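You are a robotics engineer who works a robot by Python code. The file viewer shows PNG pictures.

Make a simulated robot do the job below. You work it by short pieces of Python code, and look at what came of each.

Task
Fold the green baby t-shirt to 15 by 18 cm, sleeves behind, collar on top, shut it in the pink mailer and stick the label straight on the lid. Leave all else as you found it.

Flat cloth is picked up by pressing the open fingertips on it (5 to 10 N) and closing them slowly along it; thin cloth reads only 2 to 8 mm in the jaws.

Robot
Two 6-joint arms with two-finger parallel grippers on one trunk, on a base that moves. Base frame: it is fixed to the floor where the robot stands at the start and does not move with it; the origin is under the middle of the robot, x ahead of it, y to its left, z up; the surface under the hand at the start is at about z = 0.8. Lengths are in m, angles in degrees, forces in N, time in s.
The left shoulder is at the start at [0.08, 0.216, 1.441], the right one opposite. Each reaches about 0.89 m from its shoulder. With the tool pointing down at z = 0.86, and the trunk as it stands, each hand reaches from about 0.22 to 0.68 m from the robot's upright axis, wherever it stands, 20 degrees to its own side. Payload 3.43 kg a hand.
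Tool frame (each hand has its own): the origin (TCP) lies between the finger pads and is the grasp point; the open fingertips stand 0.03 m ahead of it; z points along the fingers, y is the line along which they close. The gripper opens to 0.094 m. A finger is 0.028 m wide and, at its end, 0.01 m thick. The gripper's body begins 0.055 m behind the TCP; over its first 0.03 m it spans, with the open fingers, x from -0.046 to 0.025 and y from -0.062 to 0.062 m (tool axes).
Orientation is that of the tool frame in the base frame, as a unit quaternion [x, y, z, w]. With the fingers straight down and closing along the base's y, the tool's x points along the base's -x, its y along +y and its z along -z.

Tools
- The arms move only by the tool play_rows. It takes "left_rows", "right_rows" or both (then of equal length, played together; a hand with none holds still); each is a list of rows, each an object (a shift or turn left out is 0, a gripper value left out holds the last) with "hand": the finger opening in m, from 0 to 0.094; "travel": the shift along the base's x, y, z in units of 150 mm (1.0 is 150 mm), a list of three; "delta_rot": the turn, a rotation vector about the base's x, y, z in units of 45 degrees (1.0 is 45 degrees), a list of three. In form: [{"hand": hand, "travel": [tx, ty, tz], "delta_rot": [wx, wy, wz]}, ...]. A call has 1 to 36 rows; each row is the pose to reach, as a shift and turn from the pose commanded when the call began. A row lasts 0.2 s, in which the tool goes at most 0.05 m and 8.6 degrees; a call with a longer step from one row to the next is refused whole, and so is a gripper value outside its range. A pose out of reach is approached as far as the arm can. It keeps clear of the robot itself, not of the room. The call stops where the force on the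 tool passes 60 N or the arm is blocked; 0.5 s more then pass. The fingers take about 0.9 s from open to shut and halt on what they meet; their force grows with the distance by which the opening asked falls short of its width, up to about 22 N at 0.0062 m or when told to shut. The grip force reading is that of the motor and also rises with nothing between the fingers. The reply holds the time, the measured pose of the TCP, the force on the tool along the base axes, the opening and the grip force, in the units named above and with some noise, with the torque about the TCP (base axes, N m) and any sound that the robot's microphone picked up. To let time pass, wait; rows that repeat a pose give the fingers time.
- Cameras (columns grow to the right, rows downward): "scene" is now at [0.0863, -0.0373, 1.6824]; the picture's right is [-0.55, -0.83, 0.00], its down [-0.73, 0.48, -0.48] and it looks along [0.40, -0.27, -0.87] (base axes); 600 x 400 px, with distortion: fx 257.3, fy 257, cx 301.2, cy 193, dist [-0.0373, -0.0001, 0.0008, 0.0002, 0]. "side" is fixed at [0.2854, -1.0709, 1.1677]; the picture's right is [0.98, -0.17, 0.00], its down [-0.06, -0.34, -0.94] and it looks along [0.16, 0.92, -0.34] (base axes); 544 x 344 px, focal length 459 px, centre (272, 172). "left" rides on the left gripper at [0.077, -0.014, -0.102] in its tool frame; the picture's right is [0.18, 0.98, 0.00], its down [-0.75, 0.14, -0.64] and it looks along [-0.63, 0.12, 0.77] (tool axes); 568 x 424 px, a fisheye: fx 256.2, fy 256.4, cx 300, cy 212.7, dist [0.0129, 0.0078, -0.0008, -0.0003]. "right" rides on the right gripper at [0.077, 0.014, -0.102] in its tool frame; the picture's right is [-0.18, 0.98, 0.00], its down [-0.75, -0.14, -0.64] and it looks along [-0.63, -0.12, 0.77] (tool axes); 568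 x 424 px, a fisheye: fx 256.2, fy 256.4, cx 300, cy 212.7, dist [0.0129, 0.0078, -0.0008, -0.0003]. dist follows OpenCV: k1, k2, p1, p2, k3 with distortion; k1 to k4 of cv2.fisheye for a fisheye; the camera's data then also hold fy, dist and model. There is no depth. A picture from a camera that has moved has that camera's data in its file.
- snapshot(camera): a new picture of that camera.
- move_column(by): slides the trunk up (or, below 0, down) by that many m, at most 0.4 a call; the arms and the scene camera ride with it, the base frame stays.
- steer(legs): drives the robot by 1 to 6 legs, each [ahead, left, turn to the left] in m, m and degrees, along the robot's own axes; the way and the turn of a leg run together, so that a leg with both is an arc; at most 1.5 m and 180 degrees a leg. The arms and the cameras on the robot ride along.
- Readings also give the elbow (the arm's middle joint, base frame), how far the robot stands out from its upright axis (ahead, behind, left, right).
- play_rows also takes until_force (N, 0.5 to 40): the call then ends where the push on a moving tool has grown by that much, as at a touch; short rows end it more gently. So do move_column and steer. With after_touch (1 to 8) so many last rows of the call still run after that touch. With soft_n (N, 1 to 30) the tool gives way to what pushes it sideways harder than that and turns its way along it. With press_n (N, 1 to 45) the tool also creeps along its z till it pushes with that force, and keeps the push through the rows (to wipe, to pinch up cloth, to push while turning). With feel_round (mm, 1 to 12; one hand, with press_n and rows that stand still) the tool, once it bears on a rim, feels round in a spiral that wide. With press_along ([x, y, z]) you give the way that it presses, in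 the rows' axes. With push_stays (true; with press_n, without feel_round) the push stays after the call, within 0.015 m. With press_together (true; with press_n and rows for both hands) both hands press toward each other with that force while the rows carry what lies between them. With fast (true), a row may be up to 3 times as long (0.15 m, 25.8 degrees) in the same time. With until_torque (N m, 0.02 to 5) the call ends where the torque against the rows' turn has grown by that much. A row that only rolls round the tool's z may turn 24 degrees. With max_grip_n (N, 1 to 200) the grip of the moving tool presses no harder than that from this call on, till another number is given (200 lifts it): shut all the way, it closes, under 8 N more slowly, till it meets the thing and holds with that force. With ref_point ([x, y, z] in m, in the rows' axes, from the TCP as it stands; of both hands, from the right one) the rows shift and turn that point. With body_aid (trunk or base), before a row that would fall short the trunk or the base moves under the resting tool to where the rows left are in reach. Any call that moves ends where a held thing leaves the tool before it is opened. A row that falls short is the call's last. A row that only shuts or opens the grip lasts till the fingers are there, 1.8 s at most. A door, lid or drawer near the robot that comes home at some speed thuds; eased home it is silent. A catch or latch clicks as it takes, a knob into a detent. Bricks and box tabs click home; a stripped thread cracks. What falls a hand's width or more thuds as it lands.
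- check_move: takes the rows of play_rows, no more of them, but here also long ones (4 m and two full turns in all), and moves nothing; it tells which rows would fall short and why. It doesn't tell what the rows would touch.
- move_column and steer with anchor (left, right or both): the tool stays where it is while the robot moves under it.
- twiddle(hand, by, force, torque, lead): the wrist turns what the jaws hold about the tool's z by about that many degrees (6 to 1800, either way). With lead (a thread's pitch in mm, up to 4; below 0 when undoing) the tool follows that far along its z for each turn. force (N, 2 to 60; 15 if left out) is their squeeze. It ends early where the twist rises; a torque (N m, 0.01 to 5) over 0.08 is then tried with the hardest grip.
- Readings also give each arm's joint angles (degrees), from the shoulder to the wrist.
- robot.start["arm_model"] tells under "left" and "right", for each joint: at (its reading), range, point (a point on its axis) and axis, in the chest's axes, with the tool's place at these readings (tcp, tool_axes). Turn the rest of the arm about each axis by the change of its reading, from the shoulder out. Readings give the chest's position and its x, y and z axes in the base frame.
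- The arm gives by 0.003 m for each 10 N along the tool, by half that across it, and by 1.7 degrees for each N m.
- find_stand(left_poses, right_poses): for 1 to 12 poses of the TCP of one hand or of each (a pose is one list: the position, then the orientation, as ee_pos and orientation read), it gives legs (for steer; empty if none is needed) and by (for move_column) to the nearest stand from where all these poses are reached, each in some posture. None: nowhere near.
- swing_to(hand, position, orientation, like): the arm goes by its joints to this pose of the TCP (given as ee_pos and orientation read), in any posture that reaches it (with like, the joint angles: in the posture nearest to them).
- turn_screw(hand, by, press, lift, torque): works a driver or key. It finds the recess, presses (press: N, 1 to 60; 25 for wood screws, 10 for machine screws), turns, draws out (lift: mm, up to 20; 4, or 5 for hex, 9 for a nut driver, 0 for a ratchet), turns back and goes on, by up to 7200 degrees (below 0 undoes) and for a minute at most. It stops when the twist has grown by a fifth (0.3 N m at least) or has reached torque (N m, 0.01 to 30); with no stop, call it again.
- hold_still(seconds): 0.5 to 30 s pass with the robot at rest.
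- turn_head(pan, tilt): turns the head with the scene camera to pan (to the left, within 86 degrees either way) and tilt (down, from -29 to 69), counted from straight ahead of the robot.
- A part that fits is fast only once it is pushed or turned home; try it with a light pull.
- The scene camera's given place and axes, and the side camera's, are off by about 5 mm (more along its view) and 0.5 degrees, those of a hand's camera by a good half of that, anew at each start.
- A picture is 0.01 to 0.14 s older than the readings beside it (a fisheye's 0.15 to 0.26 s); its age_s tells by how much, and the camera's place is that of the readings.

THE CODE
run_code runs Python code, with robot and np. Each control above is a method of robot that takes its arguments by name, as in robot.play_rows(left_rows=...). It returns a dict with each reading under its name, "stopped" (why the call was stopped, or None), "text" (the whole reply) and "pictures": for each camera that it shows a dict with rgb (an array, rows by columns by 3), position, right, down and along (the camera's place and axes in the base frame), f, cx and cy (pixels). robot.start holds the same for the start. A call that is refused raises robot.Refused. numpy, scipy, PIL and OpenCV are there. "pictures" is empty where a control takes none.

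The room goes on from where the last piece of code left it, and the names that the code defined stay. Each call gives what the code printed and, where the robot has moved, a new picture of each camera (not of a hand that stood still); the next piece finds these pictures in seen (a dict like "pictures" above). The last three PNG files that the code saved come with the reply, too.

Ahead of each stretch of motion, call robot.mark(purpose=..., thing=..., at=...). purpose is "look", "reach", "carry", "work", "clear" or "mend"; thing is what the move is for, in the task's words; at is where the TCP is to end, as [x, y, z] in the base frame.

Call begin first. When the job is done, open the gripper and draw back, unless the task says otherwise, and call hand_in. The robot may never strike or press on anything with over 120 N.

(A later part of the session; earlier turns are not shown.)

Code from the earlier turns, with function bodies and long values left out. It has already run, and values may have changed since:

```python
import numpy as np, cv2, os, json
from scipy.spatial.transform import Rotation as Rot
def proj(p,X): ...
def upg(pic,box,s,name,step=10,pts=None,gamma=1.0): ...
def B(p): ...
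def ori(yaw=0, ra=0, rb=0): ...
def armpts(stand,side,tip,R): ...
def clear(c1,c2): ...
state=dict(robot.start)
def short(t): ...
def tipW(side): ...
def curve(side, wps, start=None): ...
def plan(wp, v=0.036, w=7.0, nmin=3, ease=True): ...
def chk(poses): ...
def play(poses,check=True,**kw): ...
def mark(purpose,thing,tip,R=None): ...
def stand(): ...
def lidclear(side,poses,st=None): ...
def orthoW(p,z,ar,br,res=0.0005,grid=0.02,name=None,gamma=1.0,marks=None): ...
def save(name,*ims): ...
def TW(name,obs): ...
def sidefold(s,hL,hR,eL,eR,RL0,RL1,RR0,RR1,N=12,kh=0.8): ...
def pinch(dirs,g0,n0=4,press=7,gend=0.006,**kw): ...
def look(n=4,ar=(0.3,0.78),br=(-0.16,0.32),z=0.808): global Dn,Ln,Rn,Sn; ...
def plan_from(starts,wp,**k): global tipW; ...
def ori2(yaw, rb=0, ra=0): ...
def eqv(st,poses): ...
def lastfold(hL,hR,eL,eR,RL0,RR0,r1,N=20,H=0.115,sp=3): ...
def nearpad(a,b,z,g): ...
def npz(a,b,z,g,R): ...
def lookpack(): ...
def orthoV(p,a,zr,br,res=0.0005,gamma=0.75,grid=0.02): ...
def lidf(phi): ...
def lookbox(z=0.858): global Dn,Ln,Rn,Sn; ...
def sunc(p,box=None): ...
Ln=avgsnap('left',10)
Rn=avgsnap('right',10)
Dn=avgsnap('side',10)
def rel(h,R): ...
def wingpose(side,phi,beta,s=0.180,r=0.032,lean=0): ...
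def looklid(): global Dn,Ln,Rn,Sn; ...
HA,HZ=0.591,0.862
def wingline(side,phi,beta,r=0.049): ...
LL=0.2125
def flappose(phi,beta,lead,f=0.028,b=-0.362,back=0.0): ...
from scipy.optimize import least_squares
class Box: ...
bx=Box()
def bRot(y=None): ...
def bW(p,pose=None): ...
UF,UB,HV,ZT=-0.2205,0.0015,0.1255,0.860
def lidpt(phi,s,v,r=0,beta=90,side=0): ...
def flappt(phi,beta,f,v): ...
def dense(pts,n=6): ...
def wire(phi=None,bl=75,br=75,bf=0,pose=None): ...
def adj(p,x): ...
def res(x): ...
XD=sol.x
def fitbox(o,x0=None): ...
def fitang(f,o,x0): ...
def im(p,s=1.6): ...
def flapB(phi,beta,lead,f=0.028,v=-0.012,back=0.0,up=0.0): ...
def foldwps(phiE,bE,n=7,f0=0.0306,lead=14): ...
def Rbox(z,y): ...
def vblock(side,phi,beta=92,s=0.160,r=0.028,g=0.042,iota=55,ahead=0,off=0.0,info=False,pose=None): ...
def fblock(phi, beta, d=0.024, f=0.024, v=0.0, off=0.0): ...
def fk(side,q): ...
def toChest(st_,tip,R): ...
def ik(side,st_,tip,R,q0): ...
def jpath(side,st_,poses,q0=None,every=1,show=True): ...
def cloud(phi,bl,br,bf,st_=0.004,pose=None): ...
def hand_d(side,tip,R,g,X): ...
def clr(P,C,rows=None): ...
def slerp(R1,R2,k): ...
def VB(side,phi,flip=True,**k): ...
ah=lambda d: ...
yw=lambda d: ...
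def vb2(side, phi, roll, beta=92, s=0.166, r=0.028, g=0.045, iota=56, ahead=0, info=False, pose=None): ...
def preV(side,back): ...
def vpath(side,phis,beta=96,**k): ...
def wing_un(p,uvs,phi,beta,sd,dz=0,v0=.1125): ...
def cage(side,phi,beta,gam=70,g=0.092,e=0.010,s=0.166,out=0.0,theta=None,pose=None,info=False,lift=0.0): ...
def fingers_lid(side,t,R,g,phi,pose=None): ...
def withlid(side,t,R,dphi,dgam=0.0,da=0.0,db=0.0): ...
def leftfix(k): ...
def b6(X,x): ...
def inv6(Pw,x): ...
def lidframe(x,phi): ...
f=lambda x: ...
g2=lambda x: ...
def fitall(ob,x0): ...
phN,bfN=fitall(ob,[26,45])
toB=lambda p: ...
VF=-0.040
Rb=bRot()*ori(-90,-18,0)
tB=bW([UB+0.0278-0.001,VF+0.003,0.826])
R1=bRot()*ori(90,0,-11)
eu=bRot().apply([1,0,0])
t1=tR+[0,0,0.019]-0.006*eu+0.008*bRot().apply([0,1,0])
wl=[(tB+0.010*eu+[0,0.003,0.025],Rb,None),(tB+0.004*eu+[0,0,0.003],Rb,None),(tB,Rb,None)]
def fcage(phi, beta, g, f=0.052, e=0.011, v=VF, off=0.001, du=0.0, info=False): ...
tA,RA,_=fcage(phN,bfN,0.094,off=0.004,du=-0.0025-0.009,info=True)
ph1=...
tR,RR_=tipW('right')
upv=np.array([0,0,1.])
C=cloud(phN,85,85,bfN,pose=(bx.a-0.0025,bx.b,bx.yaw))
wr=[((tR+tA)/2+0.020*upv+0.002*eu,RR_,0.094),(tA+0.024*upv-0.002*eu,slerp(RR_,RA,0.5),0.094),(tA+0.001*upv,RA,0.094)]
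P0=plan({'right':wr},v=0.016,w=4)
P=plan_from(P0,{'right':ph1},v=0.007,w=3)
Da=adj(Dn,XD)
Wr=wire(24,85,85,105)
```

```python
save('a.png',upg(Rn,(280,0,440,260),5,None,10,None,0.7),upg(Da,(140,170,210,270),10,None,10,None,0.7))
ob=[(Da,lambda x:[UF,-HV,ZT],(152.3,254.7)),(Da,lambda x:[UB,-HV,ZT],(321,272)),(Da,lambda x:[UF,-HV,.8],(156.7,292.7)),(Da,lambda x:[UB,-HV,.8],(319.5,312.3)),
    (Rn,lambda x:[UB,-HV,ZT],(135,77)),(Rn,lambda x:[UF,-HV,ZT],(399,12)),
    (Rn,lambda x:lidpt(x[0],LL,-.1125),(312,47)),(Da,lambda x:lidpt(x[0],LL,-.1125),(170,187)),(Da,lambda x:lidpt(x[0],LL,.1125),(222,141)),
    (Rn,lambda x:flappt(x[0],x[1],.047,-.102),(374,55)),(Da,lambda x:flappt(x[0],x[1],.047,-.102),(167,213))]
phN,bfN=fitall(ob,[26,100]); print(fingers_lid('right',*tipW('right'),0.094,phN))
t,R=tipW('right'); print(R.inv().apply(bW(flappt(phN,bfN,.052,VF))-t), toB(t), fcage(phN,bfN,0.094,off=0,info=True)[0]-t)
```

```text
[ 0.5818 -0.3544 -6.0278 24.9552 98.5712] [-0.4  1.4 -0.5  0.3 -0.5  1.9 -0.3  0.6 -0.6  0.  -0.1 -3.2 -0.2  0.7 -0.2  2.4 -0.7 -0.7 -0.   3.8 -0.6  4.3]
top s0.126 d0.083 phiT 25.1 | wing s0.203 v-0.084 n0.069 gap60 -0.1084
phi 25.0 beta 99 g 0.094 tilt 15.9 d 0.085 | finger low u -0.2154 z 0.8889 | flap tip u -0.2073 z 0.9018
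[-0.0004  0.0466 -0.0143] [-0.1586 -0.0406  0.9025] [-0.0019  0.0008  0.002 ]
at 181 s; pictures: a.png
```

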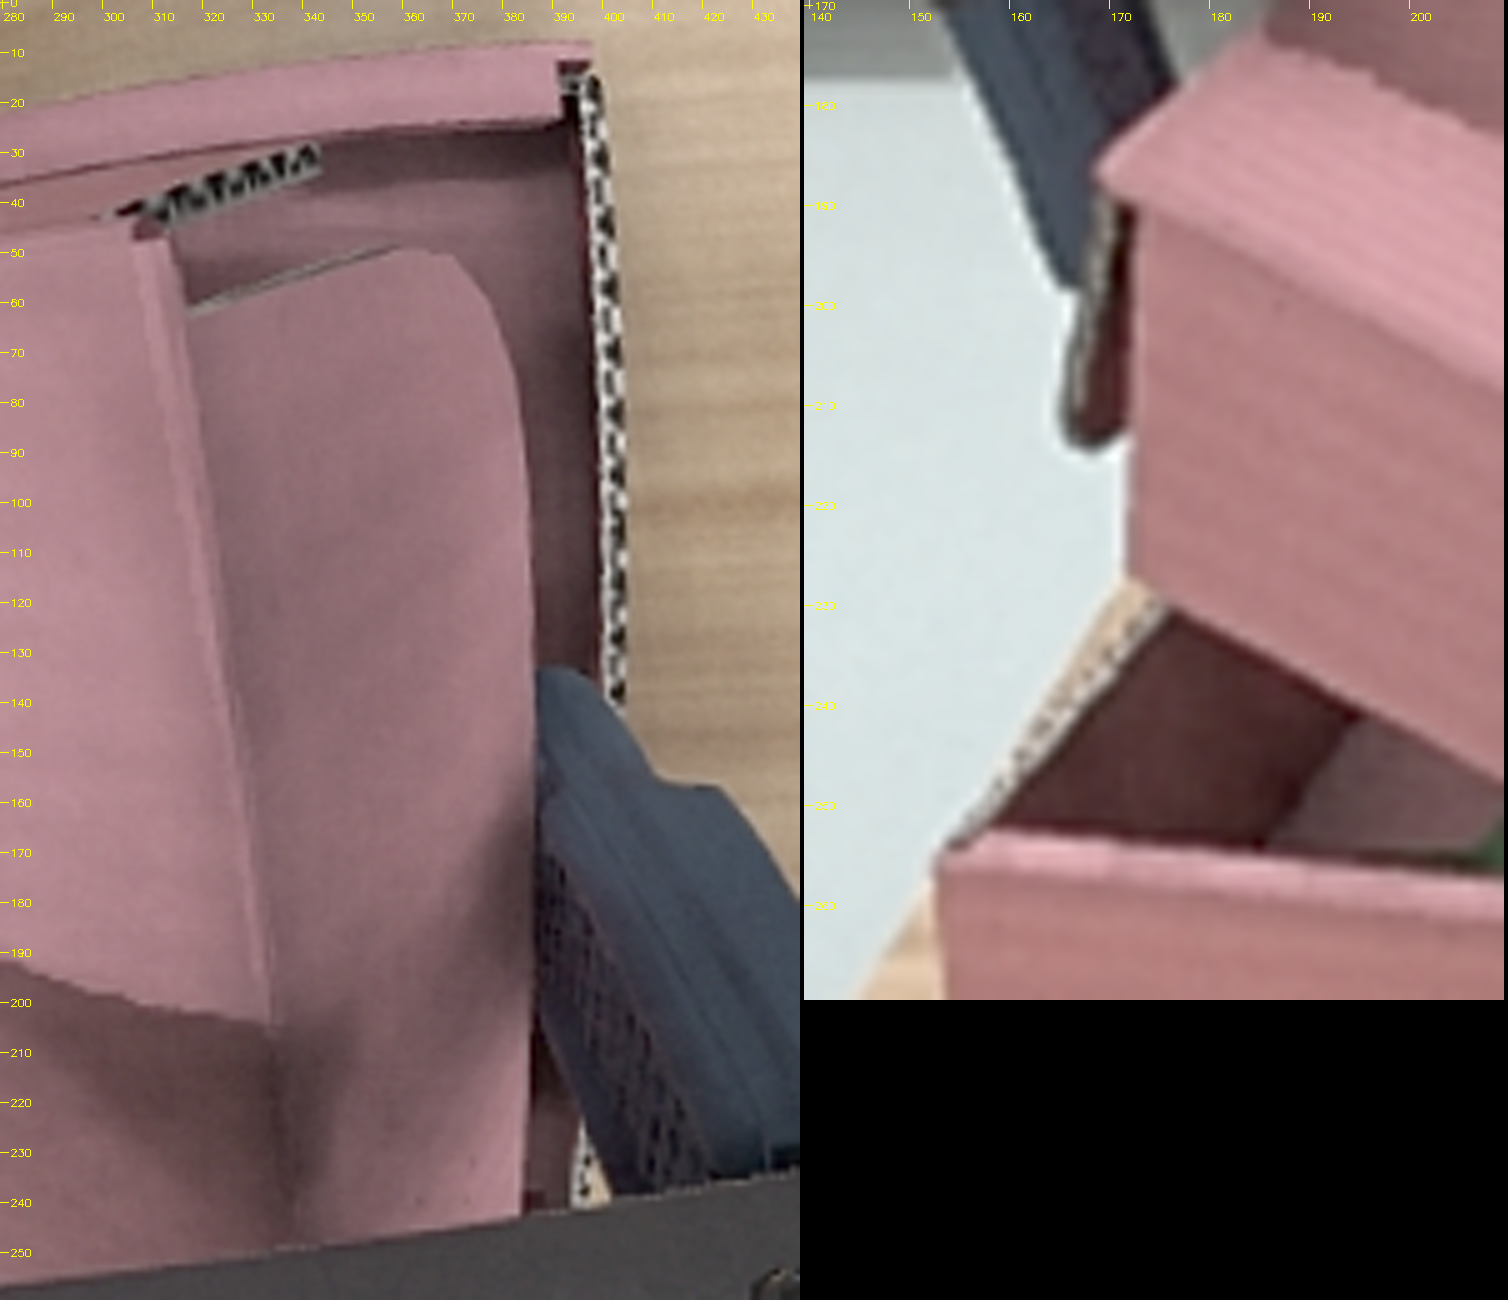

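```python
def linedist(p,X,uv):
    q=proj(p,B(bW(X))); d=np.linalg.norm(q-uv,axis=1); i=np.argmin(d); i=min(max(i,1),len(q)-2); t_=q[i+1]-q[i-1]; t_/=np.linalg.norm(t_); return np.cross(t_,np.array(uv)-q[i])
vs=np.linspace(-.09,.09,400)
def ff(x):
    L=np.array([flappt(x[2],x[0],x[1],v) for v in vs]); Cc=np.array([lidpt(x[2],LL+0.001,v) for v in vs])
    r_=[linedist(Rn,L,uv) for uv in ((385,100),(386,130),(385.5,200),(384,240))]+[linedist(Rn,Cc,uv) for uv in ((319,100),(326,150),(333,200))]
    q=proj(Da,B(bW([flappt(x[2],x[0],x[1]-d_,-v) for d_,v in ((0.018,.108),(0.009,.1056),(0.0053,.1027),(0.0024,.099),(0,.09))]))); r_+=[q[:,1].max()-214.5,q[:,0].min()-1-165]
    r_+=list(proj(Da,B(bW(lidpt(x[2],LL,-.1125))))-(170,187.5))
    return np.array(r_,float)
s=least_squares(ff,[99,0.05,25],x_scale=[1,.001,.3]); print(s.x,s.fun.round(1)); print(flappt(s.x[2],s.x[0],s.x[1],0))
Wl=[B(bW([[u,v,ZT] for v in np.linspace(-HV,HV,30)])) for u in (UF,UF+0.003)]
print(proj(Rn,Wl[0])[[3,8,12]],proj(Rn,Wl[1])[[3,8,12]])
```

```text
[95.282   0.0503 25.5868] [-0.5 -0.3  0.4  0.2 -0.7  0.3  0.5  0.1 -1.3  0.4  0.4]
[-0.2091  0.      0.9066]
[[402.8563  52.1995]
 [405.1627 119.3553]
 [404.2118 165.1855]] [[397.7698  52.253 ]
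 [400.5883 119.2623]
 [400.0785 165.0191]]
at 181 s; pictures: none, as the robot has not moved
```

```python
ph2=[fcage(*a,off=0,info=True) for a in ((24.2,102,0.085,0.050,0.003),(22.2,106,0.073,0.042,0),(20,109,0.062,0.034,0),(17.5,112,0.054,0.027,0))]
P=plan({'right':ph2},v=0.0045,w=2); print(len(P['right']),short(chk(P)))
mark('work','pink mailer: tuck the flap in',*ph2[-1][:2])
r=play(P)
looklid(); Da=adj(Dn,XD); Wr=wire(17.5,85,85,106)
save('a.png',upg(Rn,(230,0,450,270),4,None,10,Wr,0.7),upg(Da,(130,150,250,300),7.2,None,10,Wr,0.7))
save('b.png',upg(Rn,(230,0,450,270),4,None,10,None,0.7),upg(Da,(130,150,250,300),7.2,None,10,None,0.7))
```

```text
phi 24.2 beta 102 g 0.085 tilt 14.4 d 0.077 | finger low u -0.2148 z 0.8952 | flap tip u -0.2048 z 0.8983
phi 22.2 beta 106 g 0.073 tilt 13.2 d 0.070 | finger low u -0.2125 z 0.8984 | flap tip u -0.2024 z 0.8906
phi 20.0 beta 109 g 0.062 tilt 13.4 d 0.061 | finger low u -0.2115 z 0.8984 | flap tip u -0.2006 z 0.8827
phi 17.5 beta 112 g 0.054 tilt 12.6 d 0.055 | finger low u -0.2118 z 0.8967 | flap tip u -0.1986 z 0.8741
6 ok
stopped: None | clock 183.0 | ["right joints allow a turn about the tool's z of: [220.0, -120.0]"]
  left tip [ 0.6022 -0.3942  0.8264] z [-0.04 -0.3  -0.95] gap 0.0217 gripF 0.0 F [-0.   0.1  0.5]
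  right tip [ 0.4067 -0.3756  0.9075] z [ 0.25 -0.02 -0.97] gap 0.0703 gripF 20.7 F [ 4.8 -2.4  7.1]
at 183 s; pictures: scene, right, side, a.png, b.png
```

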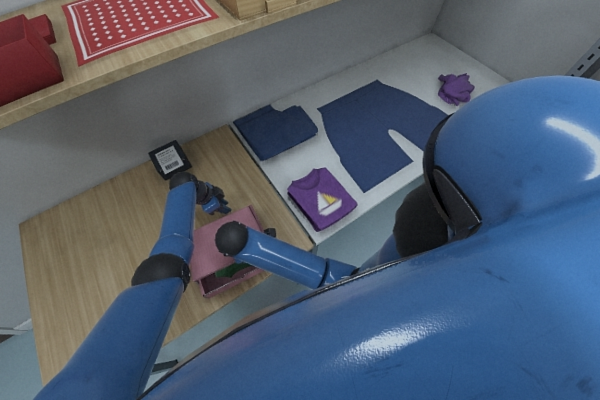

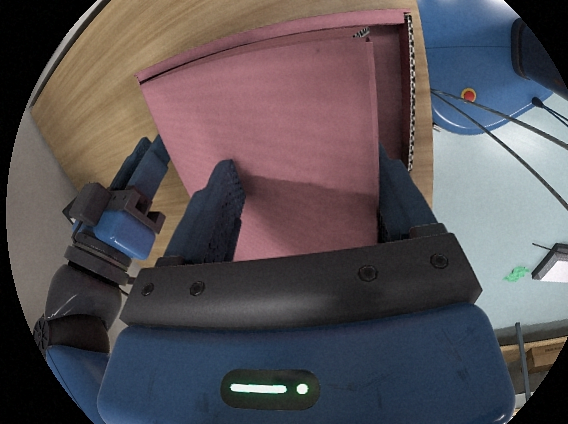

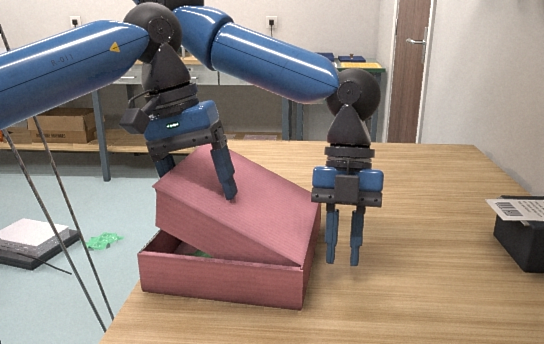

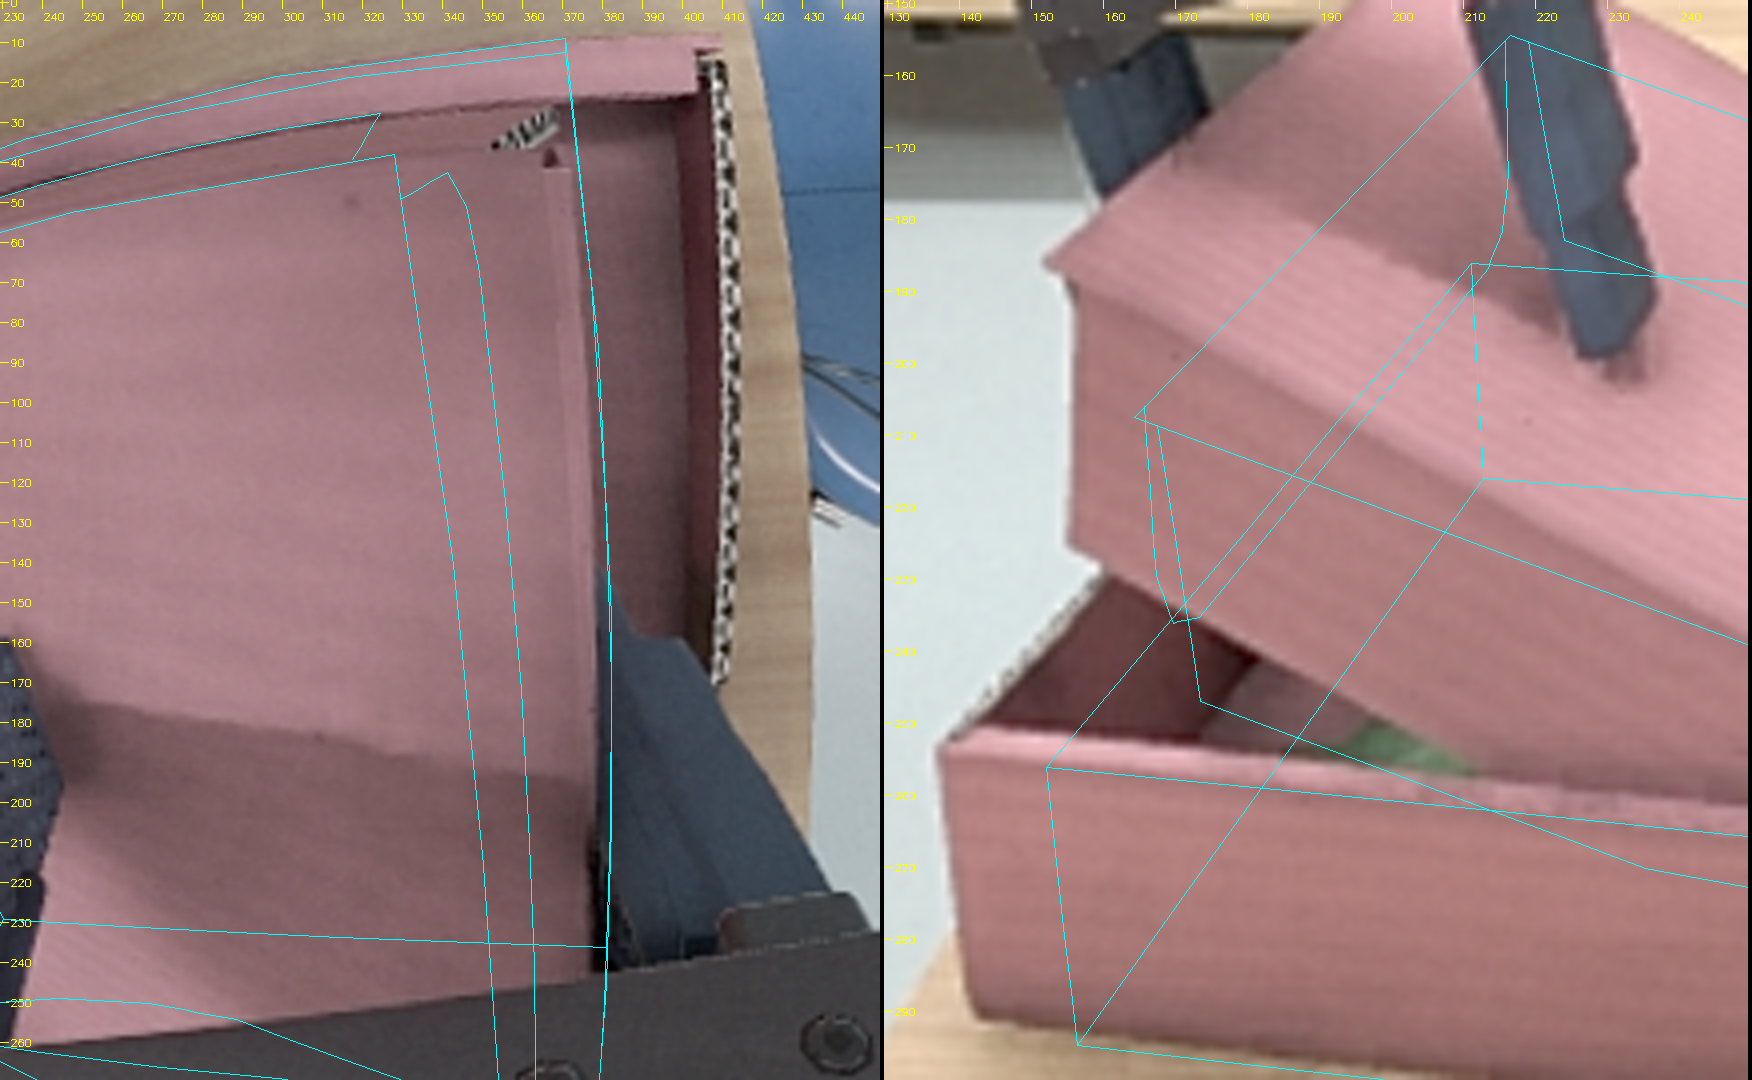

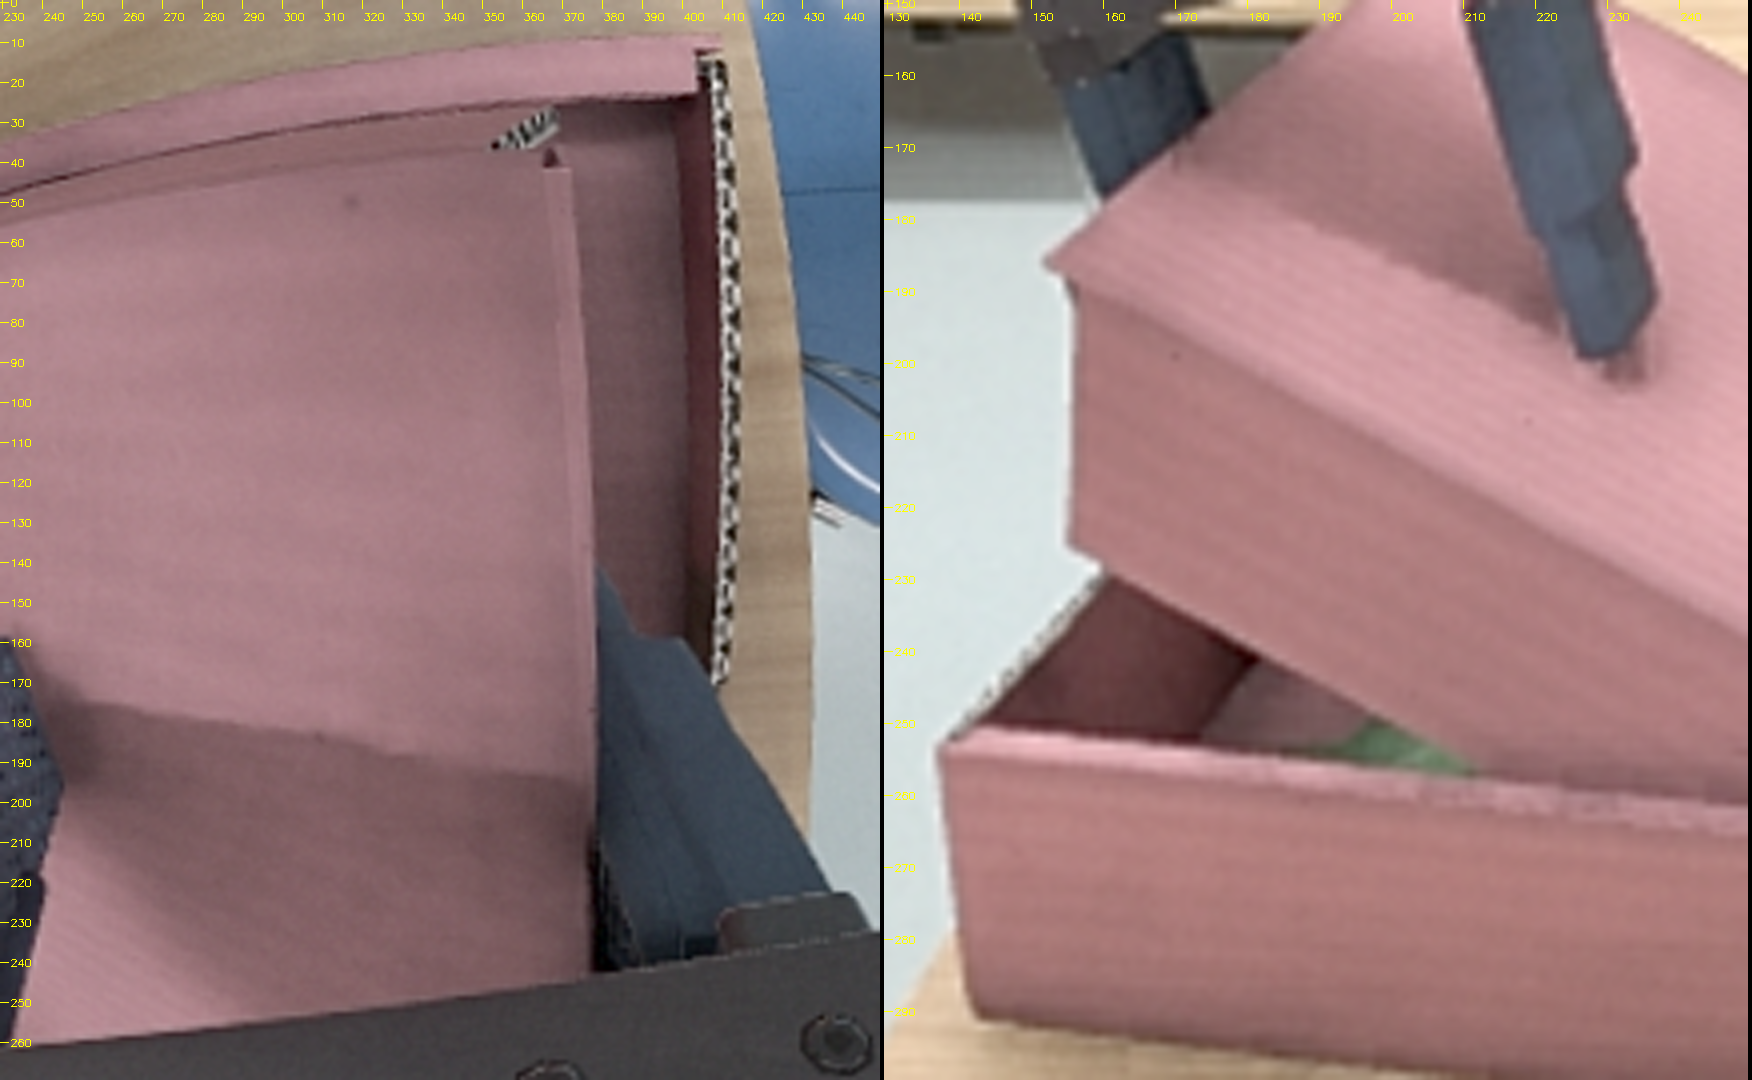

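```python
upg(Da,(125,125,340,320),5.5,'a.png',10,None,0.75)
ob=[(Da,lambda x:[UF,-HV,ZT],(136.7,253.5)),(Da,lambda x:[UF,-HV,.8],(142,290.3)),(Rn,lambda x:[UF,-HV,ZT],(410,10)),(Rn,lambda x:[UB,-HV,ZT],(135.5,76)),
    (Rn,lambda x:lidpt(x[0],LL,-.1125),(369,37.5)),(Da,lambda x:lidpt(x[0],LL,-.1125),(153.5,186))]
phN,=fitall(ob,[25]); Wr=wire(phN,85,85,128)
save('b.png',upg(Rn,(110,0,450,270),3,None,10,Wr,0.7),upg(Da,(125,125,340,320),4.2,None,10,Wr,0.7))
```

```text
[ 0.5589 -0.3511 -6.0957 23.5167] [-0.8  0.6 -1.3  2.1  0.1 -0.8 -0.2 -0.1 -0.5  2.6 -1.7  5.3]
at 183 s; pictures: a.png, b.png
```

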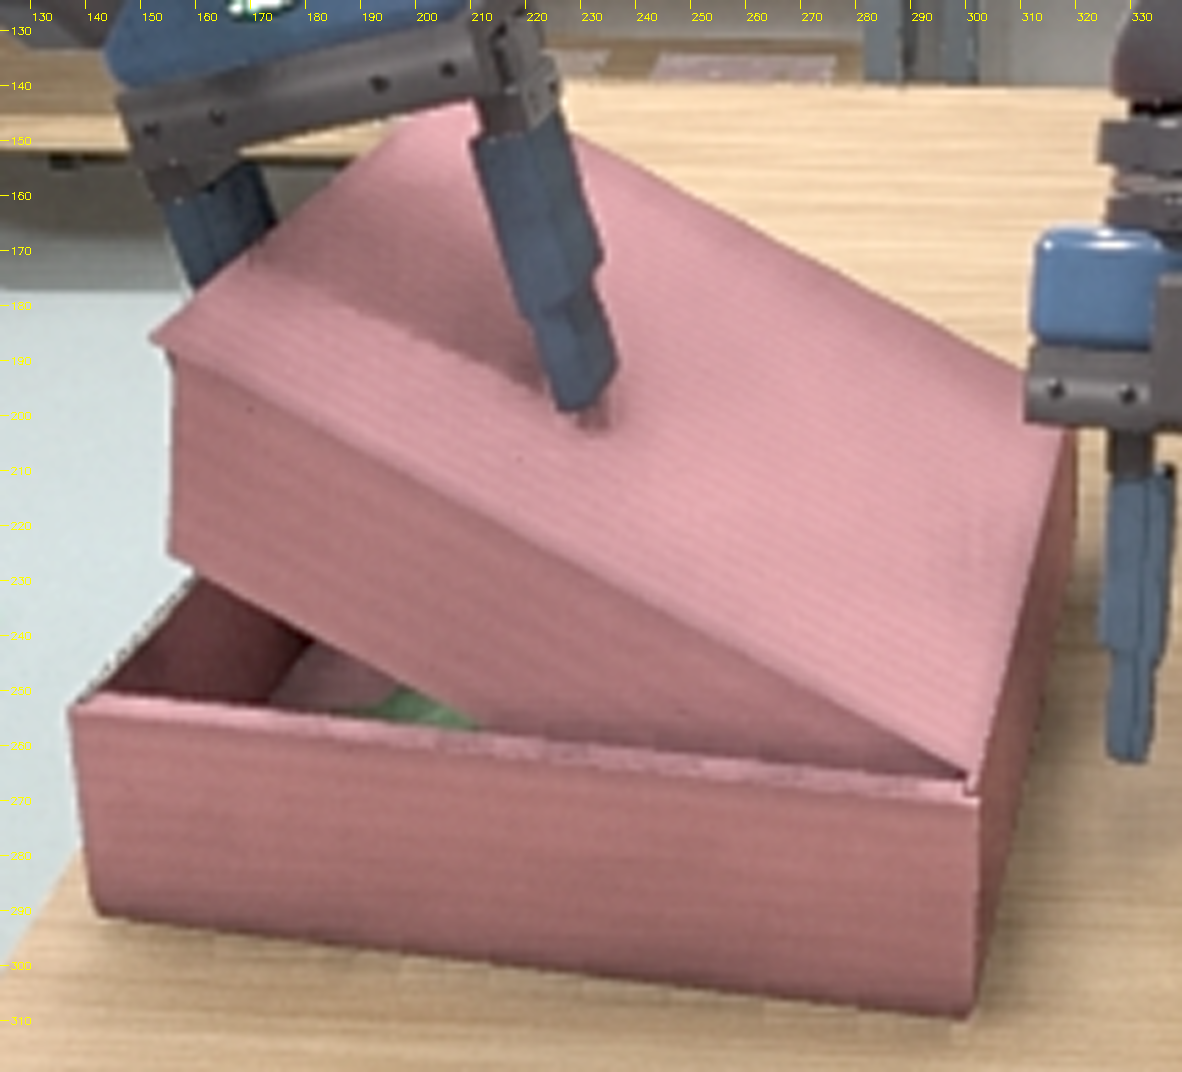

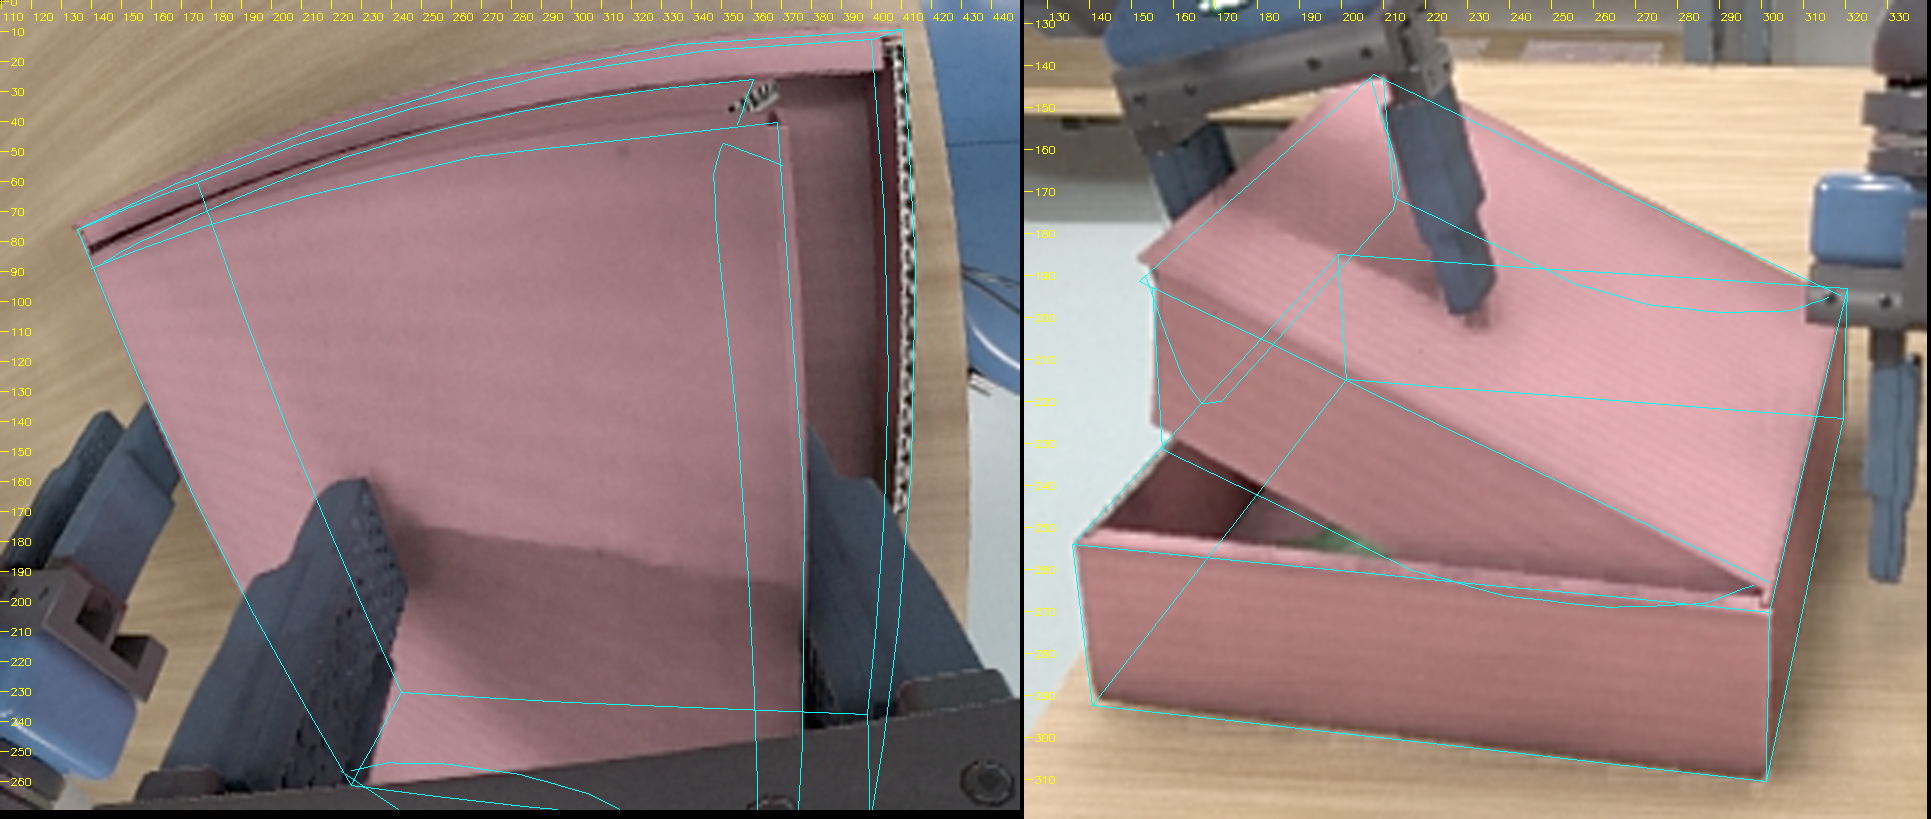

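```python
ob+=[(Da,lambda x:[UB,-HV,ZT],(302.7,269.5)),(Da,lambda x:[UB,-HV,.8],(301,310)),(Da,lambda x:lidpt(x[0],LL,-.1125),(153.5,186.5)),(Da,lambda x:lidpt(x[0],.189,-.1125,.049,86,-1),(155,225))]
phN,=fitall(ob,[25])
tR,RR_=tipW('right'); gR=state['right_finger_gap']; es,n=lidf(phN); Cc=lidpt(phN,LL,0)
for nm,p in (('top inner',[0,-gR/2,0]),('outer inner',[0,gR/2,0]),('outer outer',[0,gR/2+.01,0]),('outer step',[0,gR/2+.017,-.024])):
    q=toB(tR+RR_.apply(p)); print(nm,q,'es %.4f n %.4f'%((q-Cc)@es,(q-Cc)@n))
def moved(t,R,dphi,pose):
    a,b,y=pose; q=toB(t)-[0,0,HZ]; Q=Rot.from_euler('y',-dphi,degrees=True)
    return bW(Q.apply(q)+[0,0,HZ],pose),bRot(y)*Q*bRot().inv()*R
p0=np.array([bx.a,bx.b,bx.yaw]); p1=np.array([0.585,-0.352,-1.0]); PE=9.0
wr=[(*moved(tR,RR_,(phN-PE)*k,tuple(p0+(p1-p0)*m)),None) for k,m in ((0.2,0.0),(0.5,0.2),(0.8,0.7),(1,1))]
for w in wr[-1:]:
    toB1=lambda p:bRot(p1[2]).inv().apply(np.asarray(p)-[p1[0],p1[1],0])
    for nm,p in (('top inner',[0,-gR/2,0]),('outer inner',[0,gR/2,0]),('outer outer',[0,gR/2+.01,0]),('outer step',[0,gR/2+.017,-.024])): print(nm,toB1(w[0]+w[1].apply(p)))
    print(w[1].apply([0,0,1]),flappt(PE,128,.05,0),flappt(PE,96,.05,0))
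tL,RL_=tipW('left'); RT=bRot(p1[2])*ori(-90,-14,-8); es9,n9=lidf(PE); tT=bW(lidpt(PE,0.165,0.062)-0.0015*n9,tuple(p1))
wl=[(tL+[0.006,0.012,0.05],RL_,None),(tL+[-0.03,0.06,0.105],slerp(RL_,RT,0.4),None),(tT+[0.02,0.004,0.05],RT,None),(tT+[0,0,0.014],RT,None)]
P=plan({'left':wl,'right':wr},v=0.03,w=2.0); print(len(P['left']),short(chk(P)))
print([round(float(clear(armpts(stand(),'left',*a[:2])[0],armpts(stand(),'right',*b[:2])[0])),3) for a,b in zip(P['left'],P['right'])])
clr({'left':P['left']},cloud(phN,85,85,128)); clr({'left':P['left']},cloud(PE,85,85,128,pose=tuple(p1))); print([np.round(x[0],3) for x in P['right']])
```

```text
[ 0.5581 -0.3505 -5.9945 24.9865] [-1.2  0.5 -1.7  2.   1.3 -0.6  0.4  0.1 -6.   4.7 -0.9  1.7 -1.4  0.4 -0.3  0.2 -0.9  1.2  1.   2.1]
top inner [-0.1139 -0.041   0.9163] es -0.0863 n -0.0011
outer inner [-0.182  -0.0405  0.8987] es -0.0321 n 0.0436
outer outer [-0.1916 -0.0405  0.8962] es -0.0244 n 0.0500
outer step [-0.2044 -0.0405  0.9176] es -0.0037 n 0.0359
top inner [-0.1244 -0.041   0.8828]
outer inner [-0.185  -0.0405  0.8471]
outer outer [-0.1936 -0.0405  0.8421]
outer step [-0.2118 -0.0405  0.8592]
[ 0.5073 -0.0066 -0.8618] [-0.1856  0.      0.8515] [-0.2125  0.      0.8453]
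13 ok
[0.059, 0.065, 0.071, 0.079, 0.081, 0.072, 0.061, 0.054, 0.054, 0.059, 0.056, 0.053, 0.051]
left 0:23box/f- 1:32box/f- 2:39lid/f- 3:50lid/f- 4:57lid/f- 5:52lid/f- 6:43lid/f- 7:31lid/f- 8:19lid/f- 9:9lid/f- 10:1lid/f- 11:-4lid/f- 12:-8lid/f-
left 0:-2lid/f- 1:5box/f- 2:24lid/f- 3:45lid/f- 4:58lid/f- 5:59lid/f- 6:57lid/f- 7:54lid/f- 8:50lid/f- 9:47lid/f- 10:41lid/f- 11:20lid/f- 12:7lid/f-
[array([ 0.406, -0.375,  0.905]), array([ 0.405, -0.375,  0.901]), array([ 0.405, -0.376,  0.897]), array([ 0.406, -0.376,  0.892]), array([ 0.407, -0.378,  0.888]), array([ 0.409, -0.379,  0.885]), array([ 0.411, -0.38 ,  0.882]), array([ 0.413, -0.381,  0.88 ]), array([ 0.416, -0.383,  0.878]), array([ 0.419, -0.385,  0.875]), array([ 0.423, -0.386,  0.872]), array([ 0.427, -0.389,  0.867]), array([ 0.43 , -0.39 ,  0.865])]
at 183 s; pictures: scene, side
```

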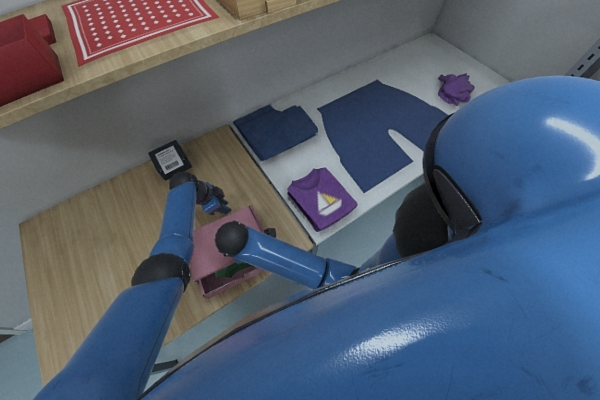

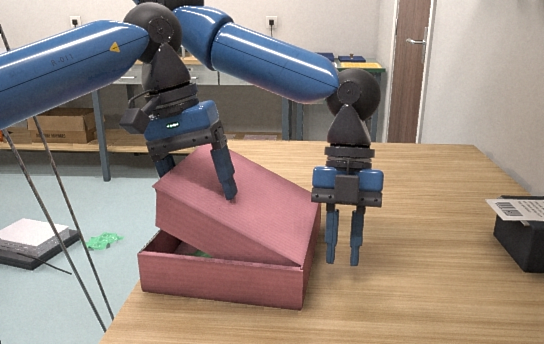

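```python
RT=bRot(p1[2])*ori(-90,-12,0); tT=bW(lidpt(PE,0.165,0.060)-0.0015*n9,tuple(p1))
wl=[(tL+[0.006,0.012,0.05],RL_,None),(tL+[-0.03,0.06,0.11],slerp(RL_,RT,0.4),None),(tT+[0.03,0.004,0.06],RT,None),(tT+[0,0,0.014],RT,None)]
wr=[(w[0]+np.array([0.0006,0,0.001])*min(1,k*2),)+w[1:] for w,k in zip(wr,(0.2,0.5,0.8,1))]
P=plan({'left':wl,'right':wr},v=0.028,w=2.0); print(len(P['left']),short(chk(P))); jpath('left',stand(),P['left'],every=6)
mark('work','pink mailer: tuck the flap in',*wr[-1][:2])
r=play(P)
looklid(); Da=adj(Dn,XD); Wr=wire(PE,85,85,128,pose=tuple(p1))
save('a.png',upg(Ln,(60,0,460,300),2.3,None,20,Wr,0.65),upg(Rn,(80,0,480,300),2.3,None,20,Wr,0.6))
save('b.png',upg(Da,(130,140,350,325),6,None,10,Wr,0.75))
```

```text
13 ok
l 0 [-19.  37.  40.  18. -74. -81.] 
l 6 [ -15.   18.   89.   15. -104.  -74.] 
l 12 [ -17.   -2.  108.   12. -103.  -70.] 
stopped: None | clock 186.7 | ["left joints allow a turn about the tool's z of: [100.0, -240.0]", "right joints allow a turn about the tool's z of: [220.0, -120.0]"]
  left tip [ 0.4234 -0.2898  0.9028] z [-0.   -0.21 -0.98] gap 0.0217 gripF 0.0 F [-0.1 -0.8  1. ]
  right tip [ 0.4278 -0.3884  0.8674] z [ 0.52 -0.   -0.86] gap 0.0672 gripF 19.4 F [-3.5 -0.1  8.3]
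at 187 s; pictures: scene, right, left, side, a.png, b.png
```

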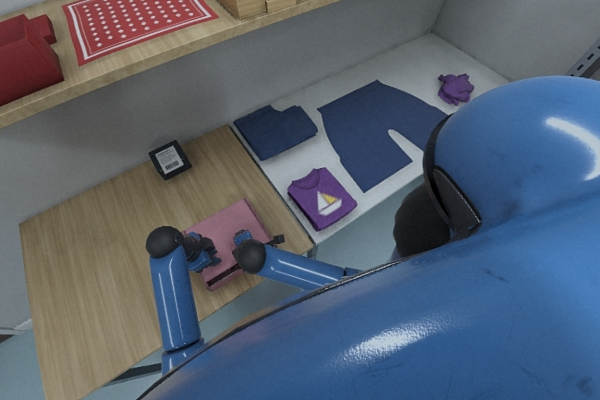

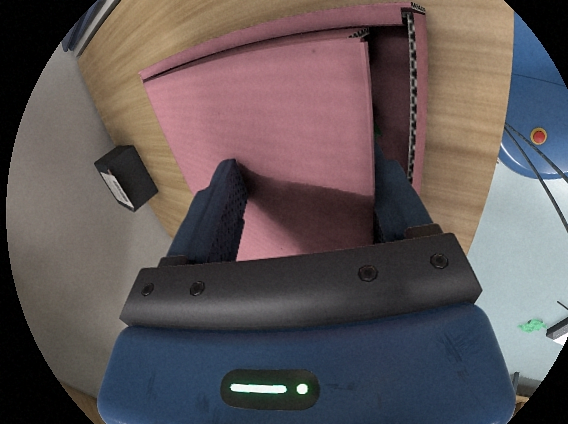

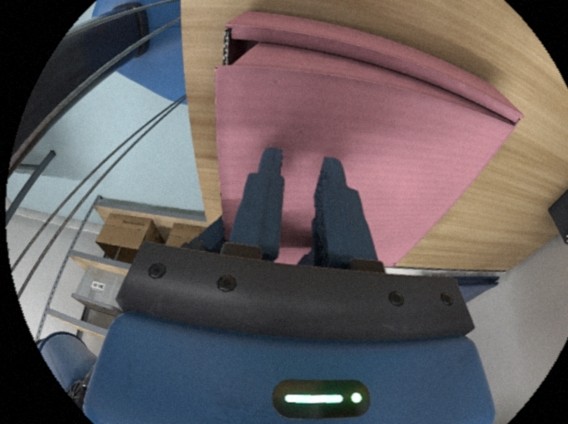

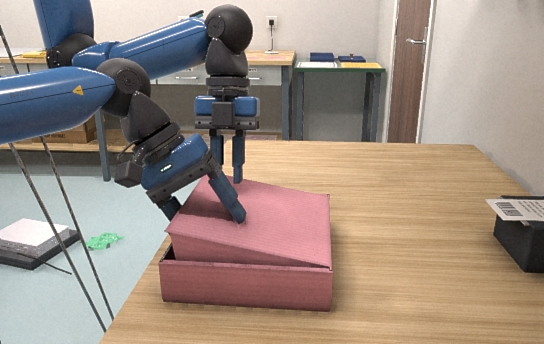

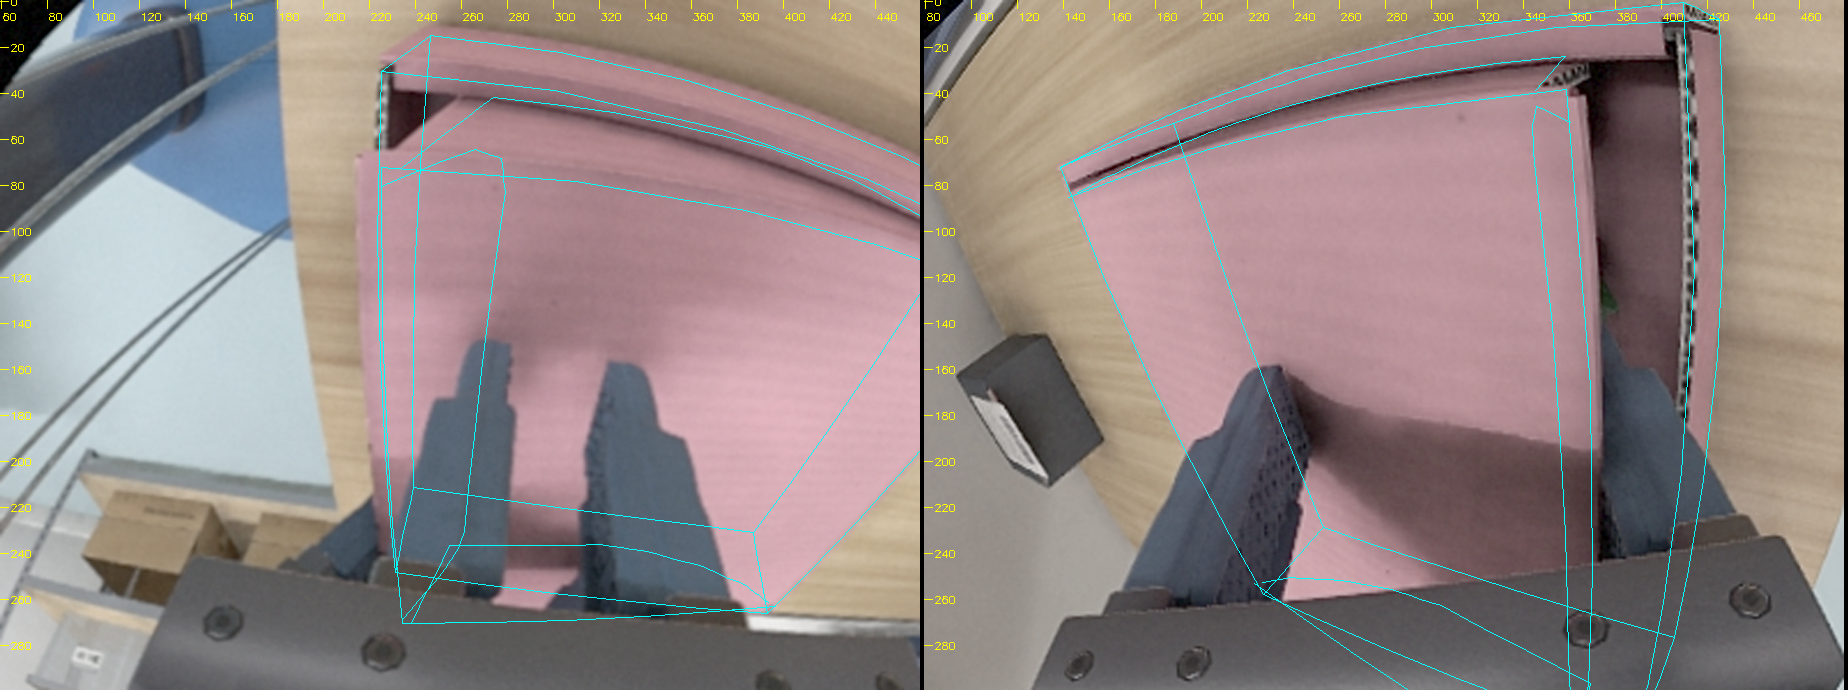

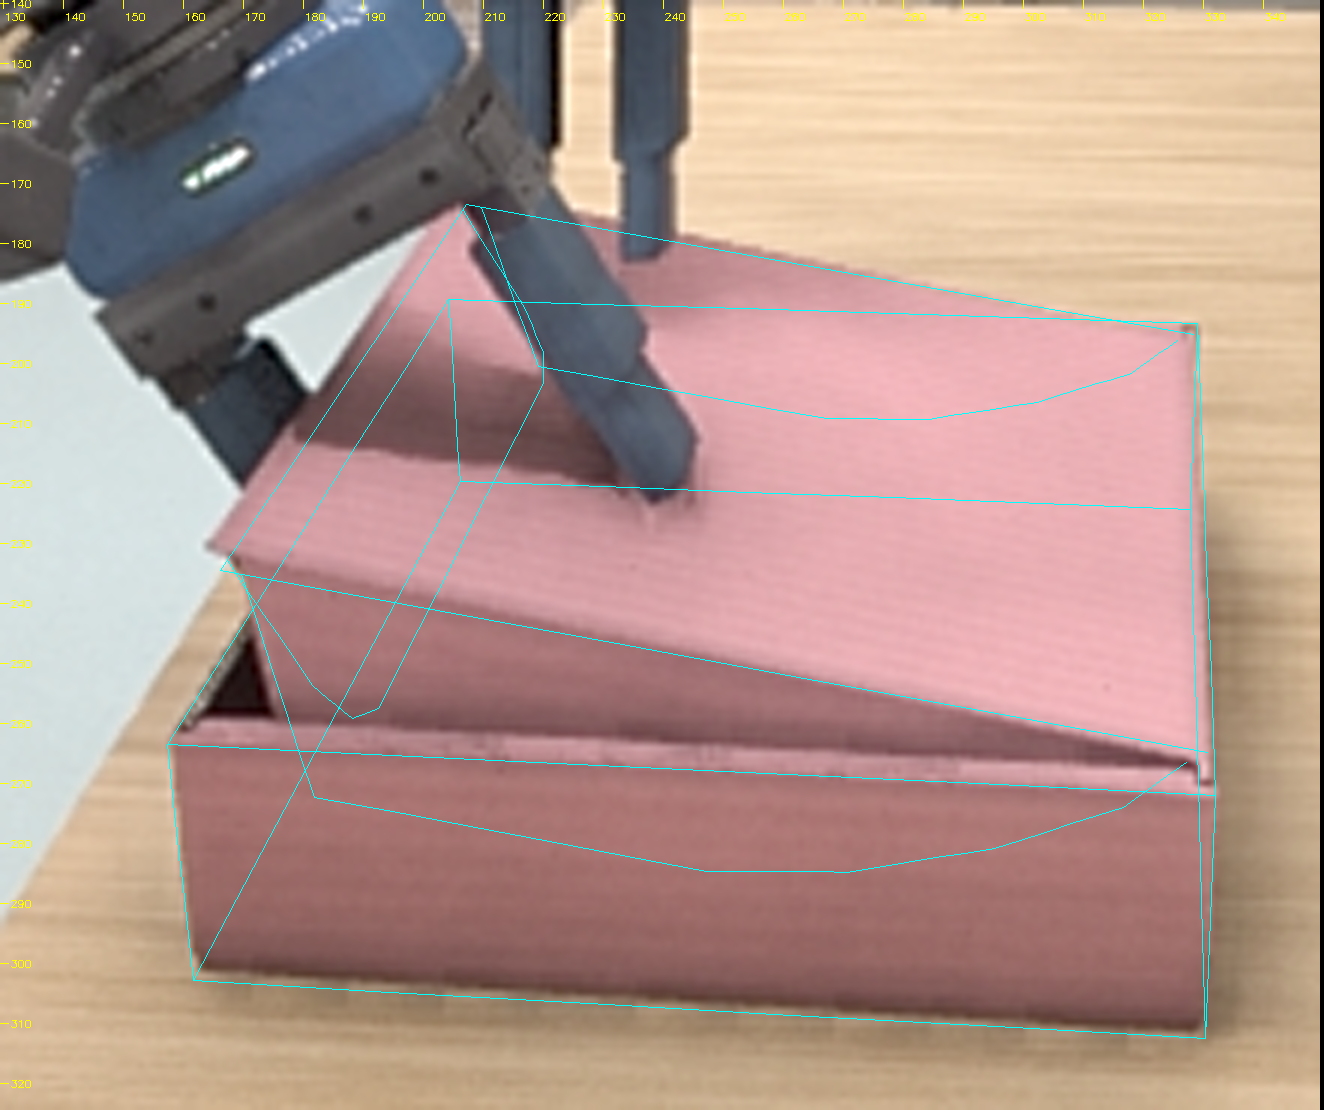

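```python
bx.a,bx.b,bx.yaw=0.5855,-0.3505,-1.0
tR,RR_=tipW('right'); tL,RL_=tipW('left'); gR=state['right_finger_gap']; yR=RR_.apply([0,1,0]); eu=bRot().apply([1,0,0])
o0=tR+yR*gR/2; print('outer tip',toB(o0))
def lidz(t,R,g,phi):
    es,n=lidf(phi); pts=np.array([t+R.apply([u,sn*(g/2+k),0]) for u in (-.0125,.0125) for k in (0,.01) for sn in (1,-1)]); q=toB(pts)-[0,0,HZ]; return (-(q@n).max()-0.0015)/np.cos(np.radians(phi))
print([lidz(tL,RL_,0.0217,p) for p in (9.8,9,8)])
comp=-0.0012*eu+0.0022*upv
def rp(du,dz,g,k=1): return (o0+du*eu+dz*upv-yR*g/2+comp*k,RR_,g)
d0=lidz(tL,RL_,0.0217,9.8)
R_=[rp(-0.001,0.0005,0.080,0.4),rp(-0.002,0.001,0.080,0.8),rp(-0.002,0.0015,0.080),rp(-0.004,0.004,0.080),rp(-0.009,0.009,0.080),rp(-0.016,0.016,0.080),rp(-0.024,0.024,0.080),rp(-0.034,0.034,0.080),rp(-0.043,0.044,0.080),rp(-0.048,0.052,0.080)]
L_=[(tL-upv*z,RL_,None) for z in (d0*0.6,d0+0.0005,d0+0.0015,d0+0.002,d0+0.0025,d0+0.003,d0+0.004,d0+0.005,d0+0.006,d0+0.0065)]
print(toB(R_[0][0]+yR*0.04),toB(R_[0][0]+RR_.apply([0,0.057,-0.024])))
mark('clear','pink mailer: draw the finger out from behind the flap',*R_[-1][:2])
r=play({'left':L_,'right':R_})
looklid(); Da=adj(Dn,XD); Wr=wire(7.8,85,85,94)
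save('a.png',upg(Ln,(120,0,520,300),2.3,None,20,None,0.65),upg(Rn,(80,0,480,300),2.3,None,20,None,0.6))
save('b.png',upg(Da,(130,140,350,325),6,None,10,Wr,0.75))
```

```text
outer tip [-0.1858 -0.0407  0.8501]
[np.float64(0.004797476427591416), np.float64(0.007438518806148752), np.float64(0.010723143897362458)]
[-0.1873 -0.0407  0.8515] [-0.2142 -0.0409  0.8633]
stopped: None | clock 189.1 | ["left joints allow a turn about the tool's z of: [100.0, -240.0]", "right joints allow a turn about the tool's z of: [210.0, -120.0]"]
  left tip [ 0.4246 -0.2901  0.8922] z [-0.   -0.21 -0.98] gap 0.0189 gripF 0.1 F [-0.2 -0.8  3.4]
  right tip [ 0.3826 -0.3899  0.9187] z [ 0.47 -0.01 -0.88] gap 0.0801 gripF 0.0 F [ 1.1 -1.3 -1.4]
at 189 s; pictures: scene, right, left, side, a.png, b.png
```

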